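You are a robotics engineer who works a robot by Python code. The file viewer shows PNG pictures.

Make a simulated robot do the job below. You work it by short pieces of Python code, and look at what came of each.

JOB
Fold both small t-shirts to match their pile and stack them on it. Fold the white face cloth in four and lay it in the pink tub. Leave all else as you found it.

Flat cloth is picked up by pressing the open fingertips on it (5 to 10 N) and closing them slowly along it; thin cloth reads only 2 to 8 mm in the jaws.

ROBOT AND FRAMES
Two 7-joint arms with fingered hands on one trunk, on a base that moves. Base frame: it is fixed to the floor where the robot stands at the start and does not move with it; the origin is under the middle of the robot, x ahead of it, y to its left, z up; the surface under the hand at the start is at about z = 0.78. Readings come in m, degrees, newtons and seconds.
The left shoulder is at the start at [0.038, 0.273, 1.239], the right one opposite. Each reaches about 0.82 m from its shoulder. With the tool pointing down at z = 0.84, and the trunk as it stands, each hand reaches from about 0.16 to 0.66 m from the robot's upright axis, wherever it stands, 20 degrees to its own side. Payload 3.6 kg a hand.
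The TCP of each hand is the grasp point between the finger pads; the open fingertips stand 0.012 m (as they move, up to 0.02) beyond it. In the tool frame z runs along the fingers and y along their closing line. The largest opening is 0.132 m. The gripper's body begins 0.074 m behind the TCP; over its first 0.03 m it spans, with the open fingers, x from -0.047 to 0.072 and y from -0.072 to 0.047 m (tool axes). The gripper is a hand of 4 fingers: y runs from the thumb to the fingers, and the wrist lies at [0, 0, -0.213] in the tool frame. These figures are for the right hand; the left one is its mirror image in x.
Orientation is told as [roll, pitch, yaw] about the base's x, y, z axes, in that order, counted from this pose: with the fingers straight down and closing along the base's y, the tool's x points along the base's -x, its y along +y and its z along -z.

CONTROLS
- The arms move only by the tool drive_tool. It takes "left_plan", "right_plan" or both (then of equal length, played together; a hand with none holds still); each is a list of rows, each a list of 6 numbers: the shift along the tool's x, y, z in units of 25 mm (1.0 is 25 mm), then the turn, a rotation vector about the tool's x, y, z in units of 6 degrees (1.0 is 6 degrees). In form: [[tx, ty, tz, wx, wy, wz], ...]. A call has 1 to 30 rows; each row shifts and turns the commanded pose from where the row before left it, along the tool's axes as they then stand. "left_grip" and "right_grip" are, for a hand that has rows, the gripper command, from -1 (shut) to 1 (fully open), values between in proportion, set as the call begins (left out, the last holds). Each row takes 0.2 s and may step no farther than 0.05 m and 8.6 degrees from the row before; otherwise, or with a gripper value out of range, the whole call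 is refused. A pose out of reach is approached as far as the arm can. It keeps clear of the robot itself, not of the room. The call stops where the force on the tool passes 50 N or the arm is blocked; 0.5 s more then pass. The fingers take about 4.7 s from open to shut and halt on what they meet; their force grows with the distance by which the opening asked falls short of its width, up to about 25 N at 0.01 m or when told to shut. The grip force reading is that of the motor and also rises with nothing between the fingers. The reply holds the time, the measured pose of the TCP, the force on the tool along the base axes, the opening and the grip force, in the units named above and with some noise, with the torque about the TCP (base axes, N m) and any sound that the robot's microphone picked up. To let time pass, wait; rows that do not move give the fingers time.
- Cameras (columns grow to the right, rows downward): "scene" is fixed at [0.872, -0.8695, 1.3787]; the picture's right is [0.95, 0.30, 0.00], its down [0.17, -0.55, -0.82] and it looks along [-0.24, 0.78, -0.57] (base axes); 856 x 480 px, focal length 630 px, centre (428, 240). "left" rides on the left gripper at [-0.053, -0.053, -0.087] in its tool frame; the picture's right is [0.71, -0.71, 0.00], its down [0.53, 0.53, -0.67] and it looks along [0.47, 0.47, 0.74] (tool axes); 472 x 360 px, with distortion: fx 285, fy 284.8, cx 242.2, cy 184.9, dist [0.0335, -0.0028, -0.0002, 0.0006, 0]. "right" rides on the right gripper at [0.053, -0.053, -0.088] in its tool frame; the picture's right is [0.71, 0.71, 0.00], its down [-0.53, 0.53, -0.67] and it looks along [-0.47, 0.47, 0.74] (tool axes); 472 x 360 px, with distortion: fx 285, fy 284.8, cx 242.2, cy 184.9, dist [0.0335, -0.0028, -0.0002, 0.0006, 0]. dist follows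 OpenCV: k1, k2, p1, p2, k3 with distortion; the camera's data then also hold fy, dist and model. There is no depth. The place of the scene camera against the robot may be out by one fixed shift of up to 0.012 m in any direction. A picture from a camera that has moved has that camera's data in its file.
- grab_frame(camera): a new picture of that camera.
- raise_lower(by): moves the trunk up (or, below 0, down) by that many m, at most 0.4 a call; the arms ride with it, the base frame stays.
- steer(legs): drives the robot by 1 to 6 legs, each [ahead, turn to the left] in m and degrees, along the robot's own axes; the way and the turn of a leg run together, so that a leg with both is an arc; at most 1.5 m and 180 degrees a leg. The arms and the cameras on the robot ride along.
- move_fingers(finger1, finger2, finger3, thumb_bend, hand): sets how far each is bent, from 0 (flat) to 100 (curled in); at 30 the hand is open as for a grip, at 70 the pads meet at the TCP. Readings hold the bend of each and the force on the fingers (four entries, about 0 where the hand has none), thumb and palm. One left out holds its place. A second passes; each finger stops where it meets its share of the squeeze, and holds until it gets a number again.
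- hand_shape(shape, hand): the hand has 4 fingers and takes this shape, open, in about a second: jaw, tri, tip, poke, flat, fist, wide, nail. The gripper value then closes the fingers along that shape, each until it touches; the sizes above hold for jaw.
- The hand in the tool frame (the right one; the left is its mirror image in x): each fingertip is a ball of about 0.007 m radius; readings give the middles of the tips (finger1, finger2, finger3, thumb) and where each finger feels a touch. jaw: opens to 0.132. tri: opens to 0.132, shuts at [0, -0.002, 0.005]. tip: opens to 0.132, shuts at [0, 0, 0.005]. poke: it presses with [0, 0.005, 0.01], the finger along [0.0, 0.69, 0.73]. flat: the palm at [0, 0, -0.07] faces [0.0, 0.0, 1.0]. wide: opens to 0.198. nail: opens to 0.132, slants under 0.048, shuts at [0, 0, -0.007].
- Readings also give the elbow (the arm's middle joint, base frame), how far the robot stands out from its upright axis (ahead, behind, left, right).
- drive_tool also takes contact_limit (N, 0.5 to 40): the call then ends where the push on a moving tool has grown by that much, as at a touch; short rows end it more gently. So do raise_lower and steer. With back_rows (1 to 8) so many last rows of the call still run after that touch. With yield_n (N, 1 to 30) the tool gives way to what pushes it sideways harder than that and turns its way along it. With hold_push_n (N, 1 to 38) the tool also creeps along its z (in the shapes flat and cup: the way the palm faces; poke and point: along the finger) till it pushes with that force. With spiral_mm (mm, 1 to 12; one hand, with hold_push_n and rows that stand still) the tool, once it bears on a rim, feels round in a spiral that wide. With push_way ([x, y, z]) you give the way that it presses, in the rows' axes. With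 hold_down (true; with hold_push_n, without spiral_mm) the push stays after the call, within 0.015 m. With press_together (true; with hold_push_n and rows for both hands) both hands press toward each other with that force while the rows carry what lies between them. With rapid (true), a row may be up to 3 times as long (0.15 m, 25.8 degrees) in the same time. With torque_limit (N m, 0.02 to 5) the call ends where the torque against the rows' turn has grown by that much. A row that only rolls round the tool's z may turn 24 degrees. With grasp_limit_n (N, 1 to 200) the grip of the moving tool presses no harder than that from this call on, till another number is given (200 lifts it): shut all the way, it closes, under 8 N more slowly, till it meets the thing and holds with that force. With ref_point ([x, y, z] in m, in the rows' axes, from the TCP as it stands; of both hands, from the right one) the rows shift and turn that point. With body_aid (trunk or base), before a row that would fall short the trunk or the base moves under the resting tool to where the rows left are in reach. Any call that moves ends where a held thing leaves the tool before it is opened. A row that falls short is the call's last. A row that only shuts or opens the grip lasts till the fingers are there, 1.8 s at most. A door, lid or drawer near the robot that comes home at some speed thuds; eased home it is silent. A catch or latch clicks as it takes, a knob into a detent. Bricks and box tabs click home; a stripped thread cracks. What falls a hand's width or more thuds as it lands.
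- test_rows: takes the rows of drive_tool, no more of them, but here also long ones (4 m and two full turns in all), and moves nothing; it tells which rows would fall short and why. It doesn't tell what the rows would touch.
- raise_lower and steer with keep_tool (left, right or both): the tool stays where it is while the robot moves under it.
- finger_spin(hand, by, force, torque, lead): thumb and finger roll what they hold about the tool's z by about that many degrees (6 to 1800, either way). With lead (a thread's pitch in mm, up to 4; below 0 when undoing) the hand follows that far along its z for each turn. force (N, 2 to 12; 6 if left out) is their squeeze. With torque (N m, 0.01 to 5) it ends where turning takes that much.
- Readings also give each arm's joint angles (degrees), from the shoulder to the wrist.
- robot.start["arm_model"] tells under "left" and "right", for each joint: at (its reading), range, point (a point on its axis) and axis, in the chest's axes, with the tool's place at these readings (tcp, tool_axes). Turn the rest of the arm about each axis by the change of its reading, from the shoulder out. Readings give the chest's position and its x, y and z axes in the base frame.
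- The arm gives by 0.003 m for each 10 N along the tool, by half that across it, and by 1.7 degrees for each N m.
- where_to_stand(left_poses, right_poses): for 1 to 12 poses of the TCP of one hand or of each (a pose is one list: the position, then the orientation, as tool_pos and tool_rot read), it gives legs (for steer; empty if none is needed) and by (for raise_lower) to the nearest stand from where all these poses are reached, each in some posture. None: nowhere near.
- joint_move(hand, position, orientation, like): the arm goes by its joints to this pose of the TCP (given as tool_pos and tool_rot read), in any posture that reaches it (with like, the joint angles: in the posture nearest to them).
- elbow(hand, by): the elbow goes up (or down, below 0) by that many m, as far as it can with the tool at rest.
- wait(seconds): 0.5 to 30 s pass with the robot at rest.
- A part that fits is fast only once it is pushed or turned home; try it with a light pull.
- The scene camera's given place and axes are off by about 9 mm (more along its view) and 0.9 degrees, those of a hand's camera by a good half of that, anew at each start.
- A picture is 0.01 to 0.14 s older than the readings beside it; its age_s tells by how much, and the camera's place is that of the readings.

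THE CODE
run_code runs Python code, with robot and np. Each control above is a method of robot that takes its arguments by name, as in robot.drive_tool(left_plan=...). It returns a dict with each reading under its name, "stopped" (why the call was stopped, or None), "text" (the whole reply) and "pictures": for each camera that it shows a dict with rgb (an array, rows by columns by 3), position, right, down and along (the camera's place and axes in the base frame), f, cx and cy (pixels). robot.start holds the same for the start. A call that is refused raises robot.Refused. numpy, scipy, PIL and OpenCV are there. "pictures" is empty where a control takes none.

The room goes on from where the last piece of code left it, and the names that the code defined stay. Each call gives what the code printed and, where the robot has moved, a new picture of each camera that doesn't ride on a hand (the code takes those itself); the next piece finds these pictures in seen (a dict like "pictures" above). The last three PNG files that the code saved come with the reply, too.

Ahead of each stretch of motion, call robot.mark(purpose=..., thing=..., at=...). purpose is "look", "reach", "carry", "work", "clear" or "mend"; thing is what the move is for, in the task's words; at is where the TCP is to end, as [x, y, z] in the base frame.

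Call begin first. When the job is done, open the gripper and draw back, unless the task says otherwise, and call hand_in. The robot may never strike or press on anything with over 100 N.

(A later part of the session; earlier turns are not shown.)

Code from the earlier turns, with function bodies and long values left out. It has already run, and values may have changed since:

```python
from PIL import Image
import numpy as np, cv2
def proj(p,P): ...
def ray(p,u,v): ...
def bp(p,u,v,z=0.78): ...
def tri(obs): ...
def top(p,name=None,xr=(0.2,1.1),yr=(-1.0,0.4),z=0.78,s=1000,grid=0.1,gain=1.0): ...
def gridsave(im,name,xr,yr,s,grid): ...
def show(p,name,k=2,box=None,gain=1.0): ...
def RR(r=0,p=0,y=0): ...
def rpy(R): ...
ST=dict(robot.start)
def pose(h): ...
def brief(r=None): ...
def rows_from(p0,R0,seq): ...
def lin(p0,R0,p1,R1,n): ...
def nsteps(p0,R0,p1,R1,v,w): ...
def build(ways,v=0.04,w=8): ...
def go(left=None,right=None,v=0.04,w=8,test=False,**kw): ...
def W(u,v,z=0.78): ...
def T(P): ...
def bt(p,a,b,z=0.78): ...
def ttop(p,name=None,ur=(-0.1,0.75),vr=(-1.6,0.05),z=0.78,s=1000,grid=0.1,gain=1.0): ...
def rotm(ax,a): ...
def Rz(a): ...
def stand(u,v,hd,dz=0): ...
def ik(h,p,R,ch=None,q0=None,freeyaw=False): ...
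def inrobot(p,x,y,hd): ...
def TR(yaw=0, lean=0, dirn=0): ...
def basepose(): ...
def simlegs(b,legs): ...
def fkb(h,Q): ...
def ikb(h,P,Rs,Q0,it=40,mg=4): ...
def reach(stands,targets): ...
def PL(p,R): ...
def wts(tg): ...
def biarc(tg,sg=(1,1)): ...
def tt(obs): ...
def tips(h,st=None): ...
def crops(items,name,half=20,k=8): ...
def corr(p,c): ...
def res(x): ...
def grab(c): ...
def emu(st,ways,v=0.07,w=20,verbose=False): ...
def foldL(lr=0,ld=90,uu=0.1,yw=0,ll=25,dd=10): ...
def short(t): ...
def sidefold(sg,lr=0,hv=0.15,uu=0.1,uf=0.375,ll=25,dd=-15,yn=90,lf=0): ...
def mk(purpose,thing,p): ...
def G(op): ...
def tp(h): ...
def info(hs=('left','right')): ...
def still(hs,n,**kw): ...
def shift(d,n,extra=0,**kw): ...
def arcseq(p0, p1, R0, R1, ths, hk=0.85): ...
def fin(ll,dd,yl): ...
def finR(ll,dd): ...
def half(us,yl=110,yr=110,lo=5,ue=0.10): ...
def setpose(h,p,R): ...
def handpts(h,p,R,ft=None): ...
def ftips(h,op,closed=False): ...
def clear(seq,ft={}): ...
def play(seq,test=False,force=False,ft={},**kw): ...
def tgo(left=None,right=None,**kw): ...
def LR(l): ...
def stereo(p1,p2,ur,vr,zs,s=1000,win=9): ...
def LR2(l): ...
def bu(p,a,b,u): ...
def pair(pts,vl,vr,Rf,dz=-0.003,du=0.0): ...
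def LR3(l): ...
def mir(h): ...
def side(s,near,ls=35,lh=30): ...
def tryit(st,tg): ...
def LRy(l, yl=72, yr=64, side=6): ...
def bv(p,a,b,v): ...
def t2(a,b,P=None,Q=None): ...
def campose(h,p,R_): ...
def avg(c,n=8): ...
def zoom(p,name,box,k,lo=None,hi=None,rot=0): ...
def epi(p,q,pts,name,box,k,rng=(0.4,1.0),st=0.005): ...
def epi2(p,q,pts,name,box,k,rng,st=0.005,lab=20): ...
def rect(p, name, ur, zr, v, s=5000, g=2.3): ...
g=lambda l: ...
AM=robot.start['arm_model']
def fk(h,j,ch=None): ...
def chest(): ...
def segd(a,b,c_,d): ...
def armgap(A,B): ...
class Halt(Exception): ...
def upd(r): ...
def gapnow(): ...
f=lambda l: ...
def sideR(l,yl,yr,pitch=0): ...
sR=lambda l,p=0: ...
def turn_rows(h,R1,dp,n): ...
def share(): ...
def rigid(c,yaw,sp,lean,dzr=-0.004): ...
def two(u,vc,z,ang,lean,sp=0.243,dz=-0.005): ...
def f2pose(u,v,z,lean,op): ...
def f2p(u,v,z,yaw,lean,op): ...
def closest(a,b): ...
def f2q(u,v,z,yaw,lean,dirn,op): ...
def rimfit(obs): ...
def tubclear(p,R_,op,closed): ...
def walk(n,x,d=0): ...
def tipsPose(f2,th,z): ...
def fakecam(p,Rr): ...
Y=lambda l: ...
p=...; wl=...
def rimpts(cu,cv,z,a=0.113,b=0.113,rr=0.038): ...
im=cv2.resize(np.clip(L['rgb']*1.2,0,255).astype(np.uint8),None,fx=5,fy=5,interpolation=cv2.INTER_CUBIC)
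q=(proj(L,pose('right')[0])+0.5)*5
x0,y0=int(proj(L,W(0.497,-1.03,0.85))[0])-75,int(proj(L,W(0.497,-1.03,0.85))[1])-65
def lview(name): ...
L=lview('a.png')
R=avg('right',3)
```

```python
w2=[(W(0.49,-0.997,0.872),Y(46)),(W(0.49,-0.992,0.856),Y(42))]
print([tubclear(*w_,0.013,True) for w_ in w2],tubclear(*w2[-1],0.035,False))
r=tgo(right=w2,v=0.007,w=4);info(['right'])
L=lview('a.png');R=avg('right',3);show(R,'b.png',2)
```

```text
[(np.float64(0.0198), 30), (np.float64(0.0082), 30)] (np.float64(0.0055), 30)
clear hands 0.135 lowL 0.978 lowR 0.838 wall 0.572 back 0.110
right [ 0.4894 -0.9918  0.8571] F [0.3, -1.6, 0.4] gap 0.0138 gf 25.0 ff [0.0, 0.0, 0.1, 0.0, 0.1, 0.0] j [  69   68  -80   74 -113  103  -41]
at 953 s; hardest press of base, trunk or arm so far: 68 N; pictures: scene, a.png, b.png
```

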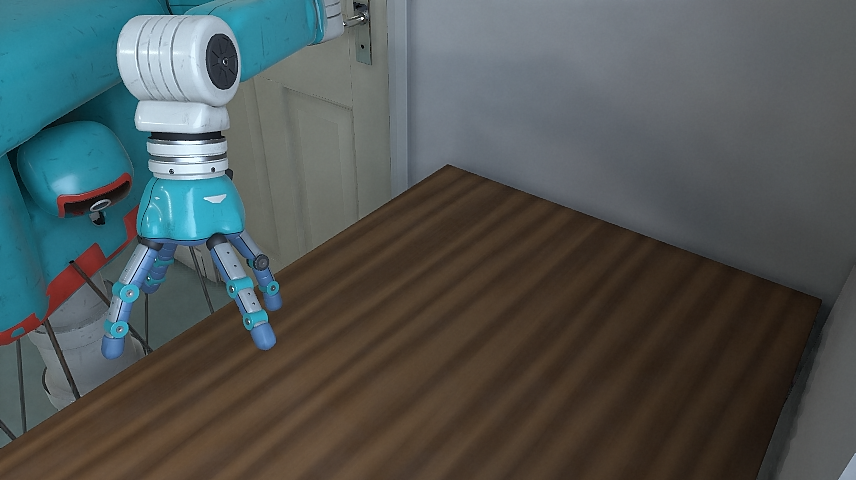

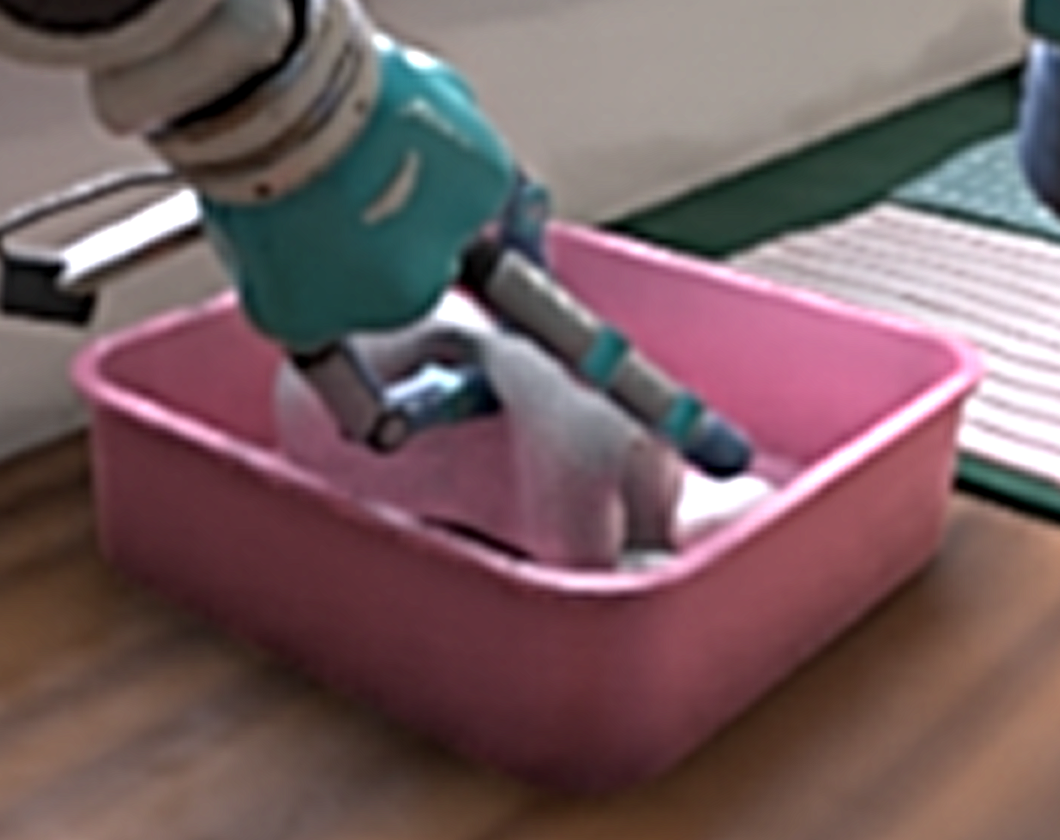

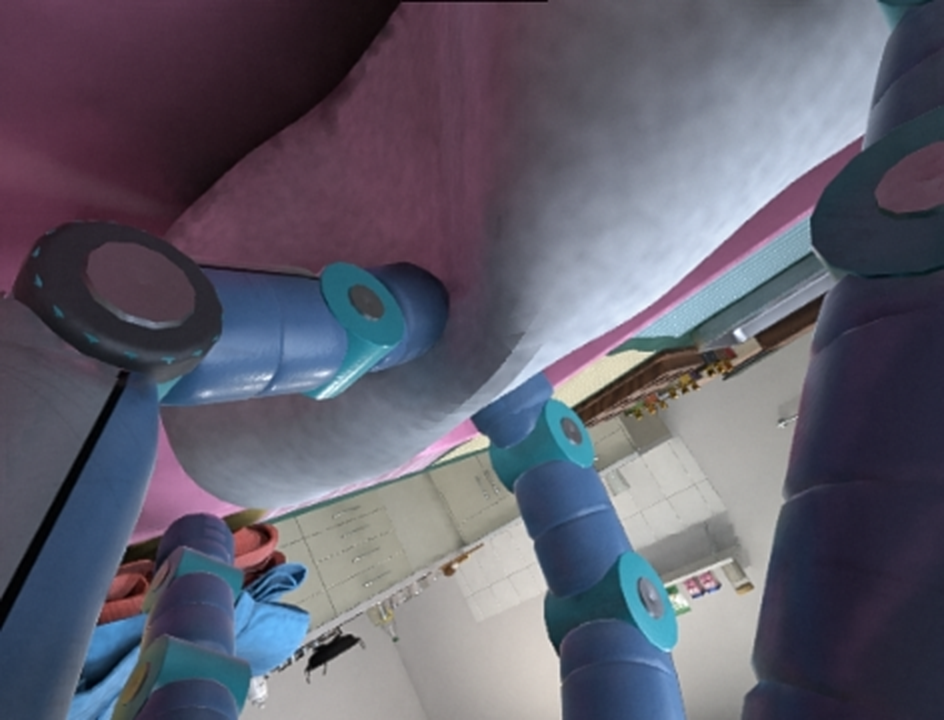

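```python
mk('clear','white face cloth',W(0.49,-0.95,0.91))
ft={'right':ftips('right',0.034)}
r=still(['right'],5,right_grip=G(0.034));info(['right'])
L=lview('c.png')
w3=[(W(0.49,-0.98,0.867),Y(42)),(W(0.49,-0.96,0.882),Y(38)),(W(0.49,-0.955,0.905),Y(30))]
print([tubclear(*w_,0.034,False) for w_ in w3])
r=tgo(right=w3,v=0.008,w=4,ft=ft);info(['right'])
L=lview('a.png');R=avg('right',3);show(R,'b.png',2)
```

```text
right [ 0.4894 -0.9917  0.8572] F [0.3, -1.5, 0.6] gap 0.0342 gf 0.1 ff [0.0, 0.1, 0.1, 0.0, 0.1, 0.1] j [  69   68  -80   74 -113  103  -41]
[(np.float64(0.0016), 31), (np.float64(0.0141), 33), (np.float64(0.0382), 35)]
clear hands 0.124 lowL 0.978 lowR 0.832 wall 0.572 back 0.098
right [ 0.4897 -0.9554  0.9046] F [0.2, -1.3, 0.6] gap 0.0342 gf 0.2 ff [0.0, 0.0, 0.1, 0.0, 0.1, 0.0] j [  72   72  -73   78 -105  104  -43]
at 958 s; hardest press of base, trunk or arm so far: 68 N; pictures: scene, c.png, a.png, b.png
```

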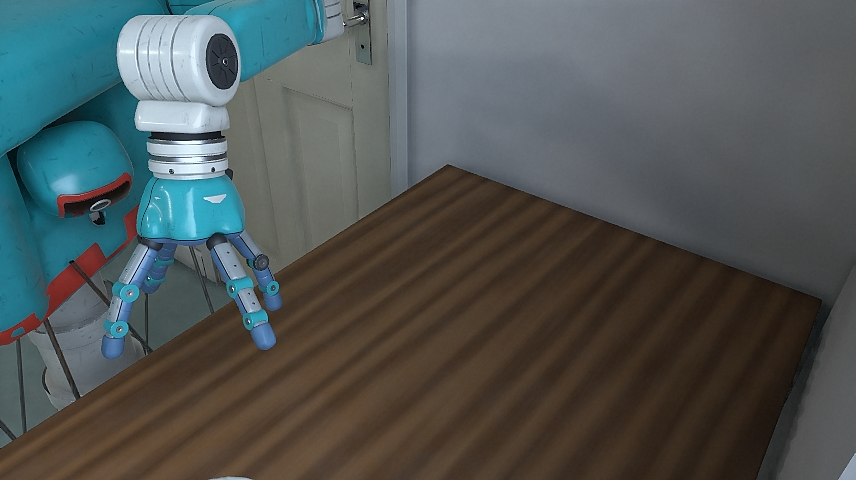

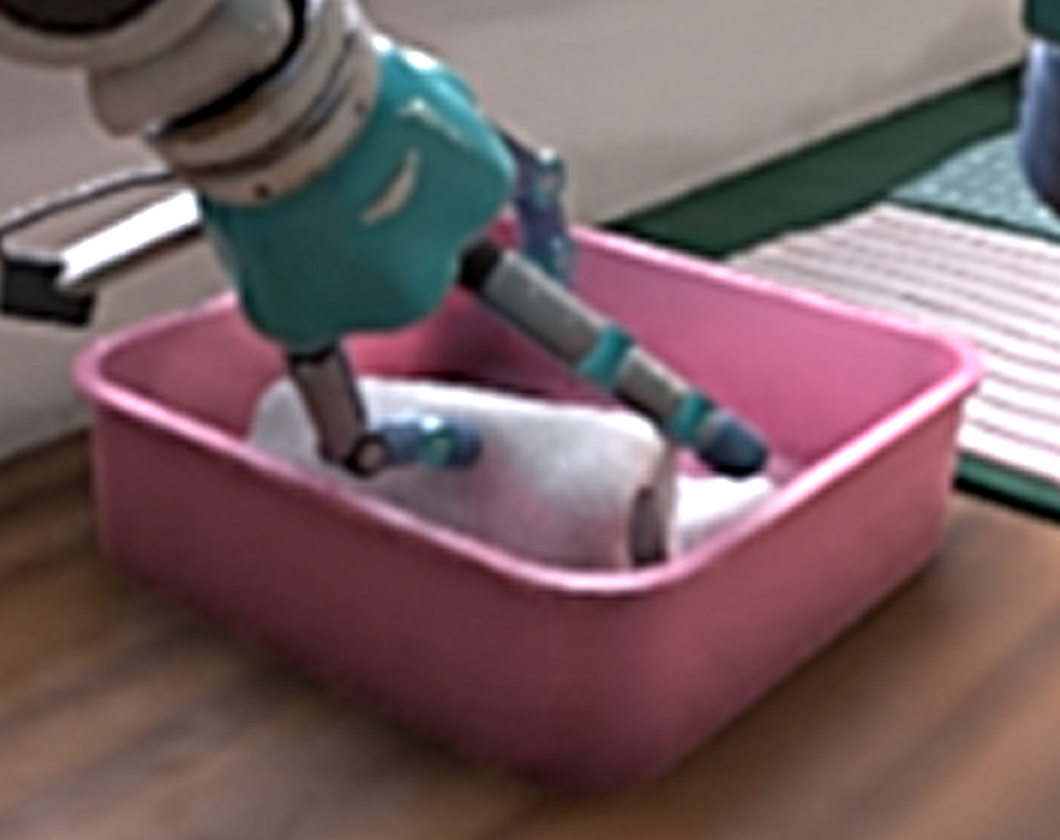

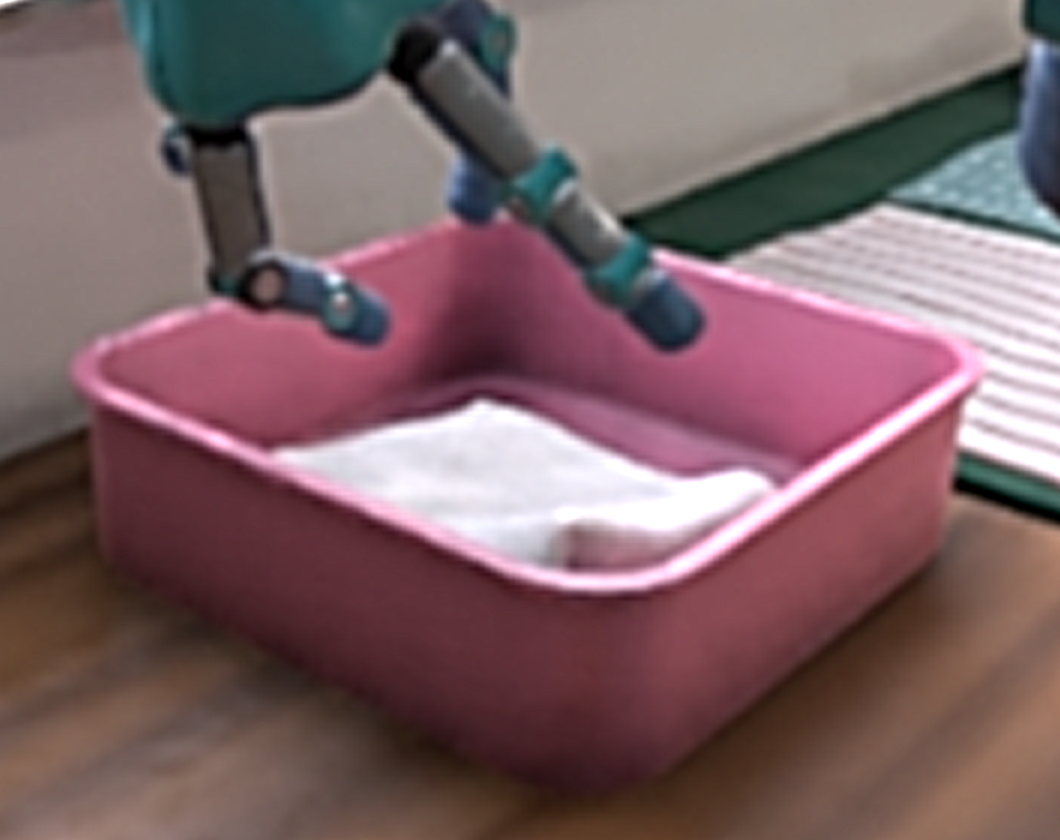

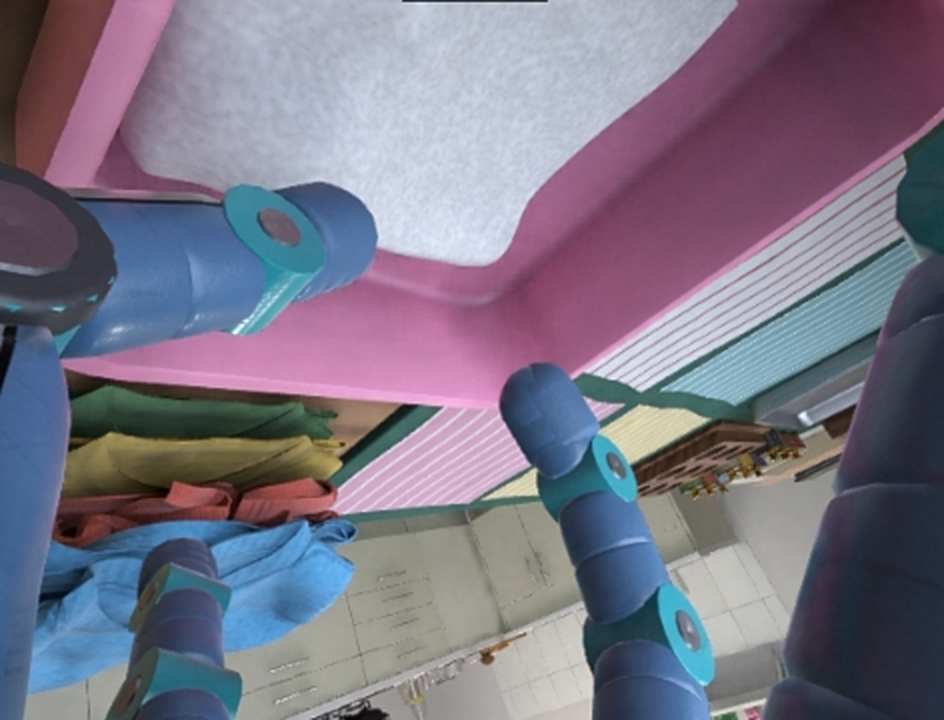

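```python
mk('clear','white face cloth',W(0.47,-1.07,0.98))
r=tgo(right=[(W(0.485,-0.99,0.95),TR(140,10,300)),(W(0.465,-1.075,0.98),TR(82,36,0))],v=0.025,w=8,ft=ft);info(['right'])
R=avg('right',8);show(R,'b.png',2);Rt6=R
ttop(R,'a.png',ur=(0.36,0.64),vr=(-1.17,-0.89),z=0.795,s=3200,grid=0.025);print(T(R['position']))
L=lview('c.png')
```

```text
clear hands 0.148 lowL 0.978 lowR 0.884 wall 0.572 back 0.099
right [ 0.4645 -1.0742  0.9803] F [-2.6, -0.8, -1.7] gap 0.0339 gf 0.1 ff [0.0, 0.0, 0.0, 0.0, 0.0, 0.0] j [ 50 122 -68 110 -94  37  51]
[ 0.44816956 -1.12836922  1.05895533]
at 961 s; hardest press of base, trunk or arm so far: 68 N; pictures: scene, b.png, a.png, c.png
```

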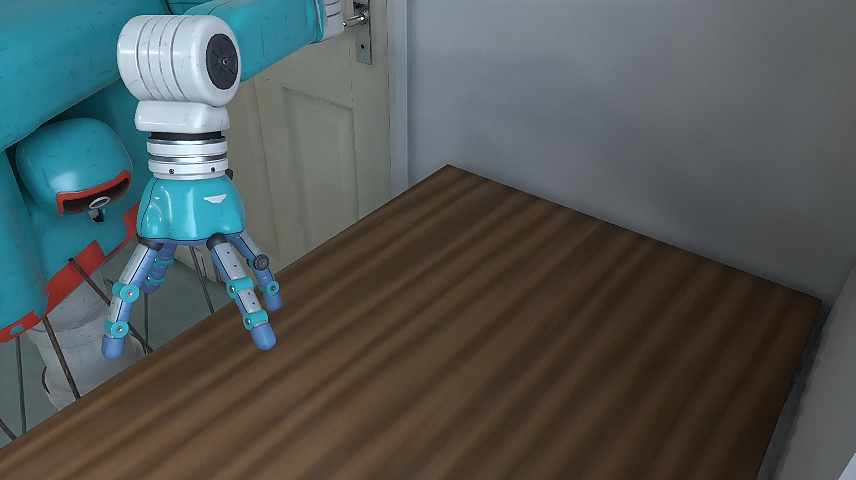

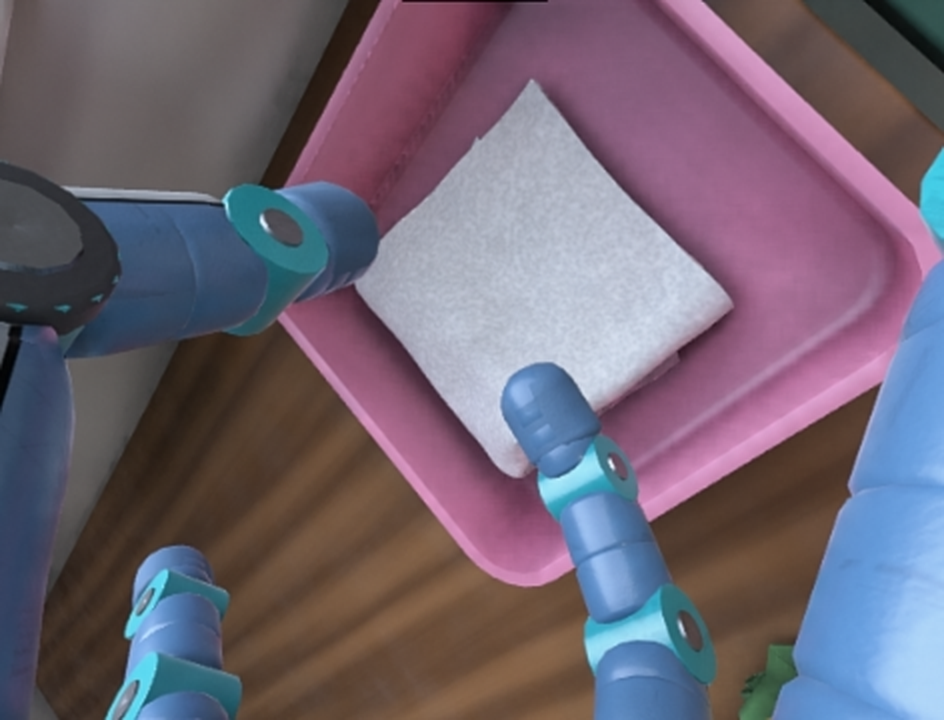

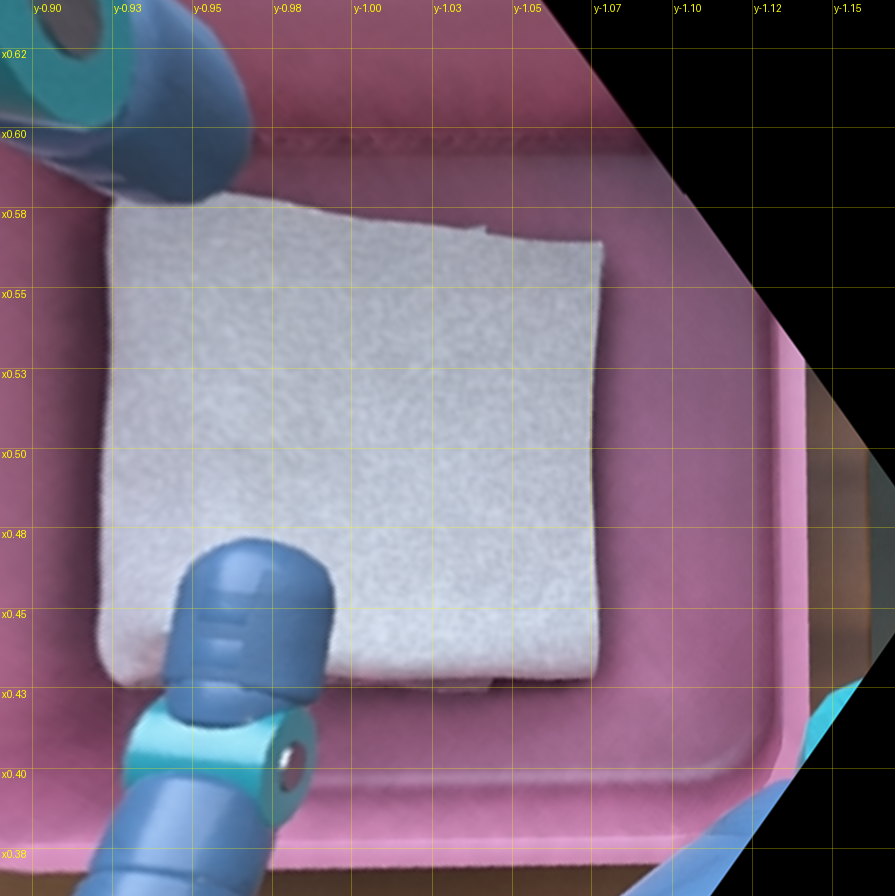

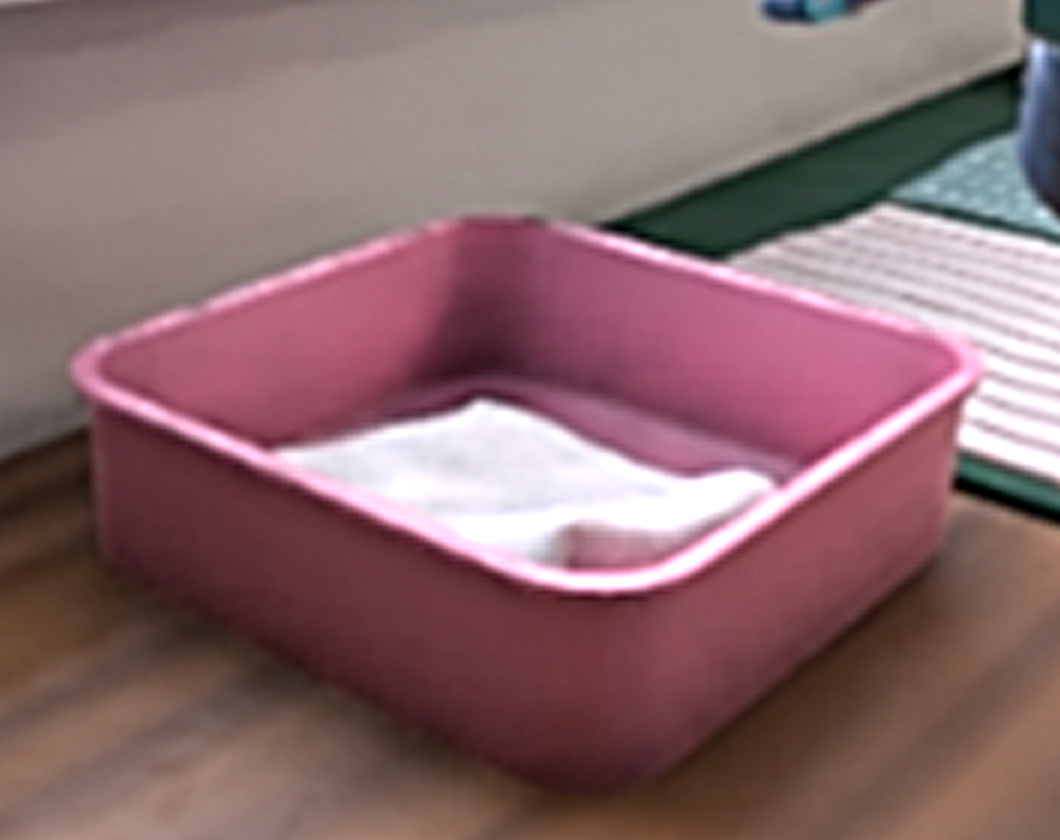

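```python
print(AM['right']['range'])
print('lower corners',bt(R,680/2,358/2,0.787),bt(R,477/2,137/2,0.787),'top corners',bt(R,533/2,79/2,0.797),bt(R,735/2,305/2,0.803),'apex',bt(R,420/2,370/2,0.803),bt(R,360/2,292/2,0.803),bt(R,495/2,465/2,0.803))
Z=lambda l,y=0:TR(y,l,270)
base=[(W(0.50,-1.02,0.90),TR(30,8,0)),(W(0.499,-1.0,0.86),Z(0)),(W(0.499,-1.0,0.808),Z(0)),(W(0.499,-1.04,0.808),Z(0)),(W(0.499,-0.99,0.80),Z(12)),(W(0.499,-1.03,0.92),Z(25))]
for l,z,v in [(55,0.86,-1.0),(60,0.865,-1.0),(65,0.872,-1.0),(70,0.88,-1.0)]:
    e=(W(0.499,v,z),Z(l))
    t=go(right=base+[e],v=0.05,w=8.2,test=True)['text'].split('\n')[0][:200] if False else short(emu(tuple(basepose())+(ST['chest position'][2]-1.2065,),{'right':base+[e]}))
    print(l,t,tubclear(*e,0.013,True),tubclear(*e,0.034,False))
for l,z,u in [(60,0.865,0.475),(70,0.88,0.475),(80,0.895,0.475)]:
    e=(W(u,-1.026,z),TR(90,l,0))
    print('fwd',l,short(emu(tuple(basepose())+(ST['chest position'][2]-1.2065,),{'right':[(W(0.50,-1.026,0.93),TR(90,20,0)),e]})),tubclear(*e,0.034,False))
```

```text
[[-66.0, 170.0], [-23.0, 147.0], [-147.0, 147.0], [2.0, 144.0], [-164.0, 164.0], [-115.0, 115.0], [-172.0, 172.0]]
lower corners [ 0.4236 -1.0405  0.787 ] [ 0.5724 -1.039   0.787 ] top corners [ 0.5624 -1.0788  0.797 ] [ 0.4288 -1.0776  0.803 ] apex [ 0.5092 -0.9284  0.803 ] [ 0.5671 -0.9312  0.803 ] [ 0.4401 -0.9262  0.803 ]
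55 (12 rows) every row is in reach (np.float64(0.0077), 10) (np.float64(0.0063), 11)
60 (12 rows) every row is in reach (np.float64(0.0063), 10) (np.float64(0.0054), 10)
65 (12 rows) every row is in reach (np.float64(0.007), 10) (np.float64(0.0061), 10)
70 (13 rows) every row is in reach (np.float64(0.0089), 10) (np.float64(0.008), 10)
fwd 60 (4 rows) every row is in reach (np.float64(0.0064), 10)
fwd 70 (5 rows) every row is in reach (np.float64(0.009), 10)
fwd 80 (5 rows) every row is in reach (np.float64(0.0129), 9)
at 961 s; hardest press of base, trunk or arm so far: 68 N; pictures: scene
```

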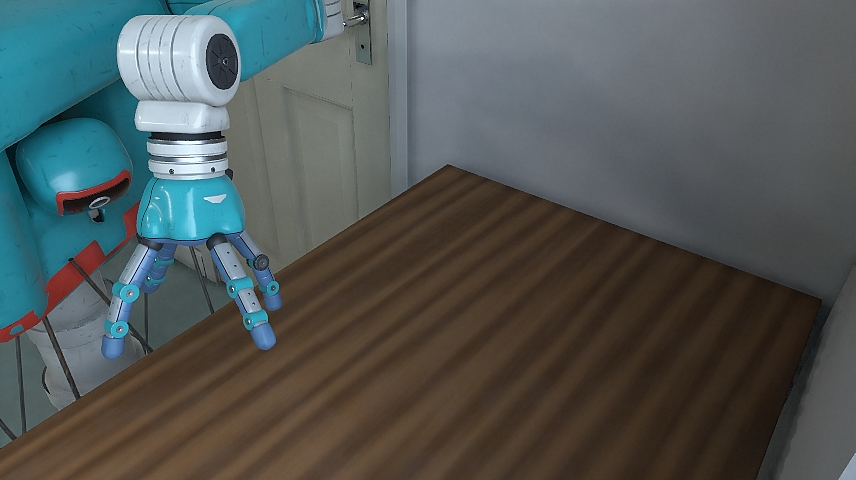

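```python
import linecache, inspect
p=avg('scene',4); show(p,'s.png',2)
p=avg('right',4); show(p,'r.png',2)
lview('l.png')
ks=[k for k in linecache.cache if k.startswith('code')]
ks.sort(key=lambda k:int(k[4:]))
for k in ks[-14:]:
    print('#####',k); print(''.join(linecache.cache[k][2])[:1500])
```

```text
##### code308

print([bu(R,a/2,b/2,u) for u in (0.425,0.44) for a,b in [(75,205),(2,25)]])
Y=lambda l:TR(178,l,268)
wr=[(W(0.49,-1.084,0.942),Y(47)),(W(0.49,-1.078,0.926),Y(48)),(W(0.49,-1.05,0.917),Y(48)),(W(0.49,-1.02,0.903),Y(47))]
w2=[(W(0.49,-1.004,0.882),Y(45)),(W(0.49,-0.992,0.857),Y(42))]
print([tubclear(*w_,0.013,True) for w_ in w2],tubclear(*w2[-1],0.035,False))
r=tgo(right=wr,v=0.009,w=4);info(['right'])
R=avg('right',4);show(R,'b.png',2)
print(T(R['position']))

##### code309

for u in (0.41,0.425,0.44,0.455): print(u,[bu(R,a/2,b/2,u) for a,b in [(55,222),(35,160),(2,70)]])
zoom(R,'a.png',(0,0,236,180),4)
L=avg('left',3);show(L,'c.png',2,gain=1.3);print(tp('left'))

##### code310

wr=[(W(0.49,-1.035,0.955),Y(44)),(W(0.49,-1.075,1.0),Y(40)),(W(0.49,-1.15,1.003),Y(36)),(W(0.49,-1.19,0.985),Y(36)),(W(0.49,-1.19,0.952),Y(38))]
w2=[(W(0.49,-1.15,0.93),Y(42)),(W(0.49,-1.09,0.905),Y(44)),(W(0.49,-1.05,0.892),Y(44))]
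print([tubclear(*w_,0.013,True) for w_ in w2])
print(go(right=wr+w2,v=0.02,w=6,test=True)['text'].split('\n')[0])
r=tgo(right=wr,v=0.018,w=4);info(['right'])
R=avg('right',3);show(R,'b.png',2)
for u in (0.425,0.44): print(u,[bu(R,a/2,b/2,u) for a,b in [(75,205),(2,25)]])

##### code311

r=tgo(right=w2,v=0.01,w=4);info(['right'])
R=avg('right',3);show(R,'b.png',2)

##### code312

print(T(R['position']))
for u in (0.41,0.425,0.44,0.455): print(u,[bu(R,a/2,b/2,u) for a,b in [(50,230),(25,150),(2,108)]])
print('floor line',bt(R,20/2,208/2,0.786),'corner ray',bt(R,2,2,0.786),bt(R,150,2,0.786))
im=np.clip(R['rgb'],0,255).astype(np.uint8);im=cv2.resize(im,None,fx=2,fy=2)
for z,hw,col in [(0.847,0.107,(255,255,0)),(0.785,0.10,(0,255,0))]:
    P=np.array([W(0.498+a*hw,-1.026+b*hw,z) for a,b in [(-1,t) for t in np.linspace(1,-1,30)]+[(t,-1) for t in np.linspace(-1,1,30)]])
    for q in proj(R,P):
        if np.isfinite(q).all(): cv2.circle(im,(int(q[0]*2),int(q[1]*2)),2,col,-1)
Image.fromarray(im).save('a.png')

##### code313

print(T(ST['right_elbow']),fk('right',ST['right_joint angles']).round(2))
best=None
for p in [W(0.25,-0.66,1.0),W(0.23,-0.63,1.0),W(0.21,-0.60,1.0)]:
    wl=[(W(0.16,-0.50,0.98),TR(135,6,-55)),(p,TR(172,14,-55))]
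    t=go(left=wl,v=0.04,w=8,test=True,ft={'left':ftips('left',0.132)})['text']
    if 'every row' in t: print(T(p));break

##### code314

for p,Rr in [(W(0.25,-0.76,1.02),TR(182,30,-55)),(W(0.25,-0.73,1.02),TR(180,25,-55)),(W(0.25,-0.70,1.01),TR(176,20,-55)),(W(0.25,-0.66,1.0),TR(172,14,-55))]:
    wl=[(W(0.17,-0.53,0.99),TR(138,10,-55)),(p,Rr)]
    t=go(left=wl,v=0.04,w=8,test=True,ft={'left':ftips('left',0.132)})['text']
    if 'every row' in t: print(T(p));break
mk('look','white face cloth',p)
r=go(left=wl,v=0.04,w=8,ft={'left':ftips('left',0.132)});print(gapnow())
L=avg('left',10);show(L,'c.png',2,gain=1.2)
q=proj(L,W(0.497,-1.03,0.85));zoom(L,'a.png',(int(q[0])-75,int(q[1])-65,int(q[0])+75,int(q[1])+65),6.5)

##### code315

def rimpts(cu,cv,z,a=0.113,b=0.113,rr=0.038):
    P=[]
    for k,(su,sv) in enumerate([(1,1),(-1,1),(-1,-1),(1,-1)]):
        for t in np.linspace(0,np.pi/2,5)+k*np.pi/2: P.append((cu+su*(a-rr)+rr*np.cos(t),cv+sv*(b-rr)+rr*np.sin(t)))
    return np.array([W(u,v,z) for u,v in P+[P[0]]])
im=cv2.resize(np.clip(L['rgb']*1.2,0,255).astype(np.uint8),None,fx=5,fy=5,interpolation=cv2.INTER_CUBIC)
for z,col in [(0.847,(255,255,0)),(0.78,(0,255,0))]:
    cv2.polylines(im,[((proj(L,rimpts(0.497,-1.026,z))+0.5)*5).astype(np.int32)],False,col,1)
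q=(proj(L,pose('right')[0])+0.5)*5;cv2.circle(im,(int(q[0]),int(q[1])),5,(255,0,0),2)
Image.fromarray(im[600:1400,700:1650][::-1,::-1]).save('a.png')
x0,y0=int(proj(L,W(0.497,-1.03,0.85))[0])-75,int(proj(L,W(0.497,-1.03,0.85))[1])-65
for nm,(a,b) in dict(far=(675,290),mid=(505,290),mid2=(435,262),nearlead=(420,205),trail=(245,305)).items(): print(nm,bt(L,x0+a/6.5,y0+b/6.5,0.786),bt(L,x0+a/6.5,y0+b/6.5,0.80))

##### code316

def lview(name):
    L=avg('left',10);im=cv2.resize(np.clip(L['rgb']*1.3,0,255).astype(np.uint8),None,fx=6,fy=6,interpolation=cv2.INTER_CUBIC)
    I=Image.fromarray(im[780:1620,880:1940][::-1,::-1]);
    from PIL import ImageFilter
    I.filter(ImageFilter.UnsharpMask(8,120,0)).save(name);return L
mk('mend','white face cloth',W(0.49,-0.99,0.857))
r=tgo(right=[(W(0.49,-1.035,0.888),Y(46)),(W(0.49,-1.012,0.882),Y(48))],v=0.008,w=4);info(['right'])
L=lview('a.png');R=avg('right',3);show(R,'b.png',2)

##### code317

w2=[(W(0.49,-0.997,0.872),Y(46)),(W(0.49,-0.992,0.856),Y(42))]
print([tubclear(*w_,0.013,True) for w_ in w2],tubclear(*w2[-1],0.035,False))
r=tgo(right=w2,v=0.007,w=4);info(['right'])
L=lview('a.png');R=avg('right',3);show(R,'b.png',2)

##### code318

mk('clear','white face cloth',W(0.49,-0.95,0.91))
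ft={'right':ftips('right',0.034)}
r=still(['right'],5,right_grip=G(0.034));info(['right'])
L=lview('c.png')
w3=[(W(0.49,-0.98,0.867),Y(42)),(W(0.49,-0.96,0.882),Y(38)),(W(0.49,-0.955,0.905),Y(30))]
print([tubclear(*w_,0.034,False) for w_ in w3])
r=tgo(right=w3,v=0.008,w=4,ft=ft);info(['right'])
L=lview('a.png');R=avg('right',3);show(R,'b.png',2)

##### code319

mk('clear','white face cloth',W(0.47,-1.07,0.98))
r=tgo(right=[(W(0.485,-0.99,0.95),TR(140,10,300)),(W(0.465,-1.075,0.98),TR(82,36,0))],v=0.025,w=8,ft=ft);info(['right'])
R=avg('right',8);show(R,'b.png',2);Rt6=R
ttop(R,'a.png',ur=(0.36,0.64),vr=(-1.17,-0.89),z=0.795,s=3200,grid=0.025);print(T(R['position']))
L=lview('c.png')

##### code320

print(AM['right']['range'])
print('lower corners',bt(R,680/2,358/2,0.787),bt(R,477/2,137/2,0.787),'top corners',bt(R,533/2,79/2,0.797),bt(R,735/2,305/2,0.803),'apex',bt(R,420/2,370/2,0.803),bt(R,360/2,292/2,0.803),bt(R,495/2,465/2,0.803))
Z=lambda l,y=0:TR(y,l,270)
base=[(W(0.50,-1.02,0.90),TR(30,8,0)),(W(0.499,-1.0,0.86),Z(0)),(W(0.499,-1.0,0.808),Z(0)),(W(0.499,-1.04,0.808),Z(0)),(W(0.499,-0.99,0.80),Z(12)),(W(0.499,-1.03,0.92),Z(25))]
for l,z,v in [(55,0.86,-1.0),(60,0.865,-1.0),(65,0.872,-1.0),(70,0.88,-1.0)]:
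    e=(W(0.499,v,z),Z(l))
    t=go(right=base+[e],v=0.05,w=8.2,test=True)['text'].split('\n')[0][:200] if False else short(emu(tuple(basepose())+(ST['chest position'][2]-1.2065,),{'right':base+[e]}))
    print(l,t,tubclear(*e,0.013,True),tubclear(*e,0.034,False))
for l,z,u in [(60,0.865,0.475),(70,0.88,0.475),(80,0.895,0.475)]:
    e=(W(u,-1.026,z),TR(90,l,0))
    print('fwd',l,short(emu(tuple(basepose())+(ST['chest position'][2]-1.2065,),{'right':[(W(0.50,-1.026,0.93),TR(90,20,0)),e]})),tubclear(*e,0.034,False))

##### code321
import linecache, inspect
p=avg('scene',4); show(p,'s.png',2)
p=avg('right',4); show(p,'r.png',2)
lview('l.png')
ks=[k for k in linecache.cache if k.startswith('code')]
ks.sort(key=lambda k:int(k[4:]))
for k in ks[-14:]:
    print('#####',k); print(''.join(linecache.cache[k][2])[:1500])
at 961 s; hardest press of base, trunk or arm so far: 68 N; pictures: s.png, r.png, l.png
```

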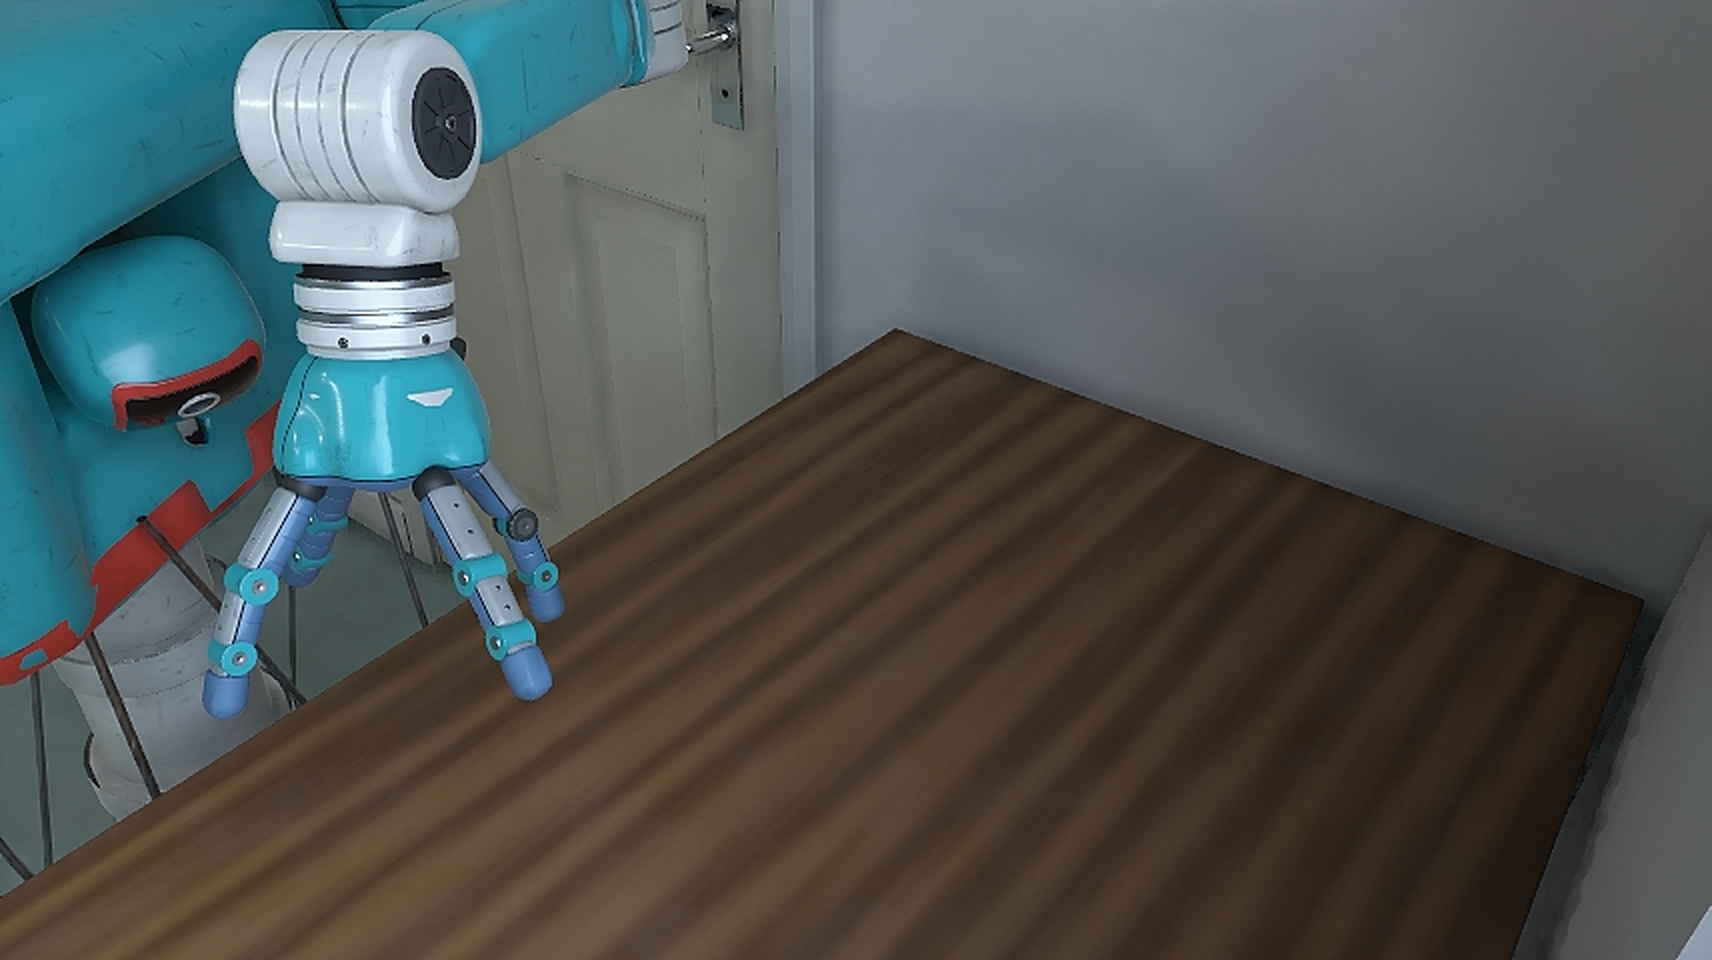

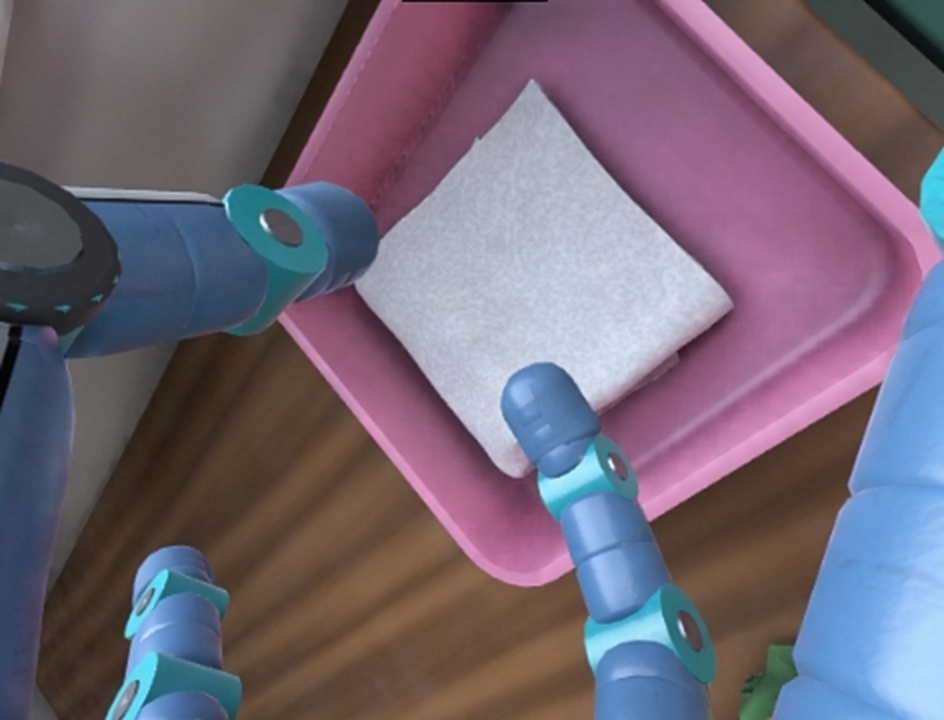

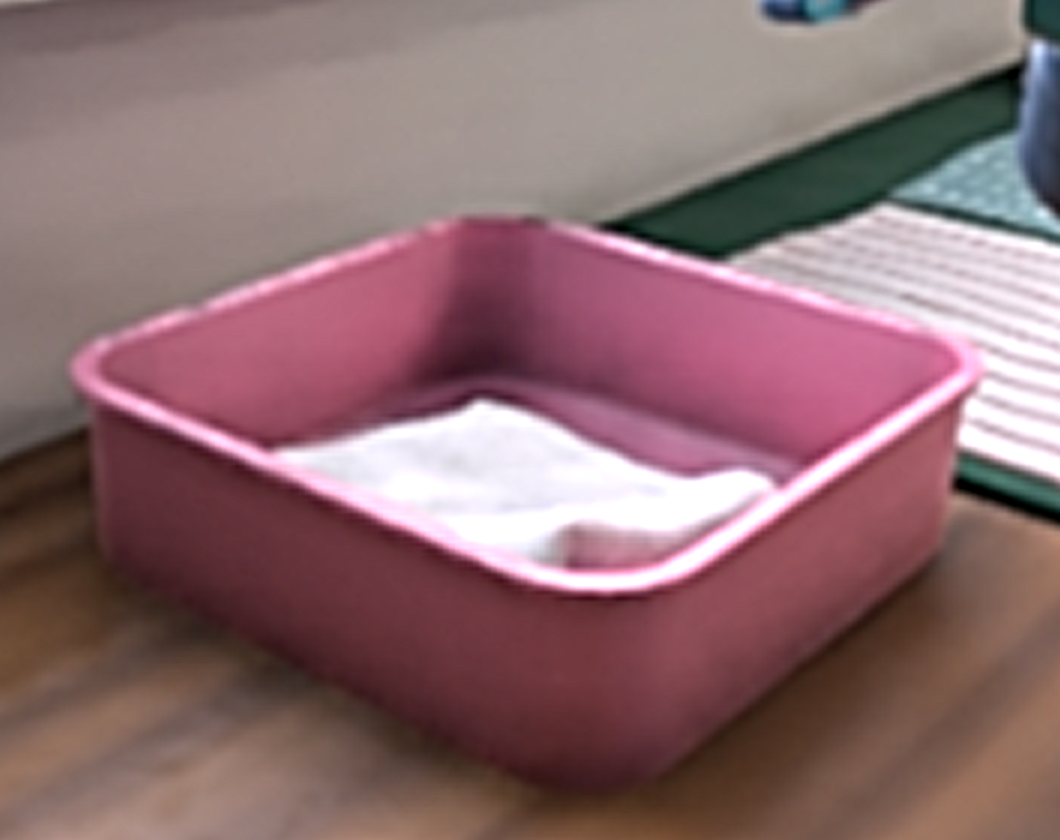

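```python
R=avg('right',8)
ttop(R,'a.png',ur=(0.36,0.64),vr=(-1.17,-0.89),z=0.80,s=3200,grid=0.025)
print('lower corners',bt(R,680/2,358/2,0.787),bt(R,477/2,137/2,0.787),'top corners',bt(R,533/2,79/2,0.797),bt(R,735/2,305/2,0.803),'apex',bt(R,420/2,370/2,0.803),bt(R,360/2,292/2,0.803),bt(R,495/2,465/2,0.803))
for y in (0,5,8,10,-8):
    for u in (0.497,0.499):
        print(y,u,tubclear(W(u,-0.995,0.808),TR(y),0.036,False),tubclear(W(u,-1.04,0.808),TR(y),0.036,False),tubclear(W(u,-0.99,0.799),TR(y,12,270+y),0.039,False),tubclear(W(u,-1.001,0.799),TR(y,17,270+y),0.013,True))
```

```text
lower corners [ 0.4236 -1.0405  0.787 ] [ 0.5724 -1.039   0.787 ] top corners [ 0.5624 -1.0788  0.797 ] [ 0.4288 -1.0776  0.803 ] apex [ 0.5092 -0.9284  0.803 ] [ 0.5671 -0.9312  0.803 ] [ 0.4401 -0.9262  0.803 ]
0 0.497 (np.float64(0.0045), 26) (np.float64(0.0045), 8) (np.float64(0.0045), 8) (np.float64(0.0159), 10)
0 0.499 (np.float64(0.0025), 26) (np.float64(0.0025), 26) (np.float64(0.0025), 26) (np.float64(0.0159), 10)
5 0.497 (np.float64(0.0049), 8) (np.float64(0.0049), 8) (np.float64(0.0047), 8) (np.float64(0.0161), 10)
5 0.499 (np.float64(0.0029), 26) (np.float64(0.0029), 26) (np.float64(0.003), 26) (np.float64(0.0161), 10)
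8 0.497 (np.float64(0.0054), 8) (np.float64(0.0054), 8) (np.float64(0.0052), 8) (np.float64(0.0164), 10)
8 0.499 (np.float64(0.0034), 26) (np.float64(0.0034), 26) (np.float64(0.0036), 26) (np.float64(0.0164), 10)
10 0.497 (np.float64(0.0059), 26) (np.float64(0.0059), 8) (np.float64(0.0057), 8) (np.float64(0.0167), 10)
10 0.499 (np.float64(0.0039), 26) (np.float64(0.0039), 26) (np.float64(0.0042), 26) (np.float64(0.0167), 10)
-8 0.497 (np.float64(0.0054), 26) (np.float64(0.0054), 8) (np.float64(0.0052), 26) (np.float64(0.0164), 10)
-8 0.499 (np.float64(0.0034), 26) (np.float64(0.0034), 26) (np.float64(0.0032), 26) (np.float64(0.0164), 10)
at 961 s; hardest press of base, trunk or arm so far: 68 N; pictures: a.png
```

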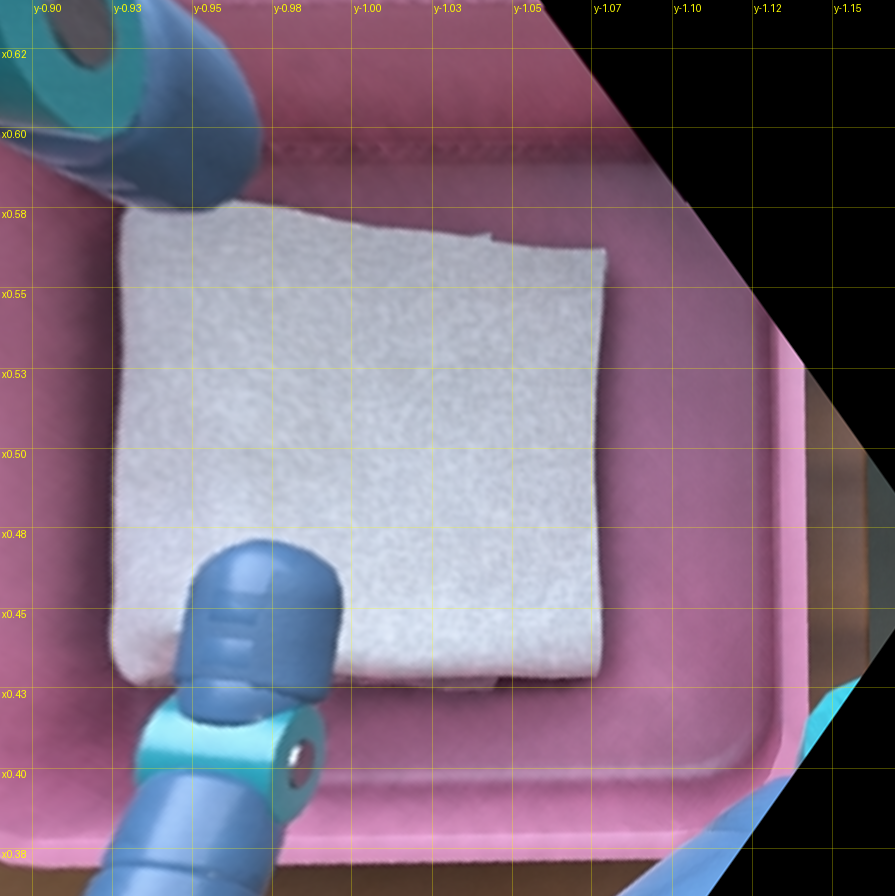

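```python
ft={'right':ftips('right',0.036)}
w1=[(W(0.49,-1.02,0.92),TR(35,12,0)),(W(0.498,-0.995,0.872),TR(4))]
rest=[(W(0.498,-0.995,0.808),TR(4)),(W(0.498,-1.04,0.808),TR(4)),(W(0.499,-0.99,0.80),Z(12)),(W(0.499,-1.04,0.92),Z(35)),(W(0.499,-1.0,0.872),Z(65))]
print(go(right=w1,v=0.03,w=8,test=True,ft=ft)['text'].split('\n')[0])
print(go(right=w1+rest,v=0.045,w=8.2,test=True,ft=ft)['text'][:400])
```

```text
clear hands 0.252 lowL 0.979 lowR 0.860 wall 0.572 back 0.091
every row is in reach
right fingertips at the last pose, as now bent (base frame): [[0.608, -0.873, 0.879], [0.705, -0.877, 0.866], [0.786, -0.926, 0.878], [0.691, -0.923, 0.867]]
every row is in reach
clear hands 0.130 lowL 0.979 lowR 0.782 wall 0.572 back 0.089
every row is in reach
right fingertips at the last pose, as now bent (base frame): [[0.612, -0.866, 0.875], [0.699, -0.9, 0.848], [0.785, -0.932, 0.874], [0.692, -0.919, 0.891]]
every row is in reach
right fingertips at the last pose, as now bent (base frame): [[0.612, -0.866, 0.875], [0.699, -0.9, 0.848], [0.785, -0.932, 0.874], [0.692, -0.919, 0.891]]
at 961 s; hardest press of base, trunk or arm so far: 68 N; pictures: scene
```

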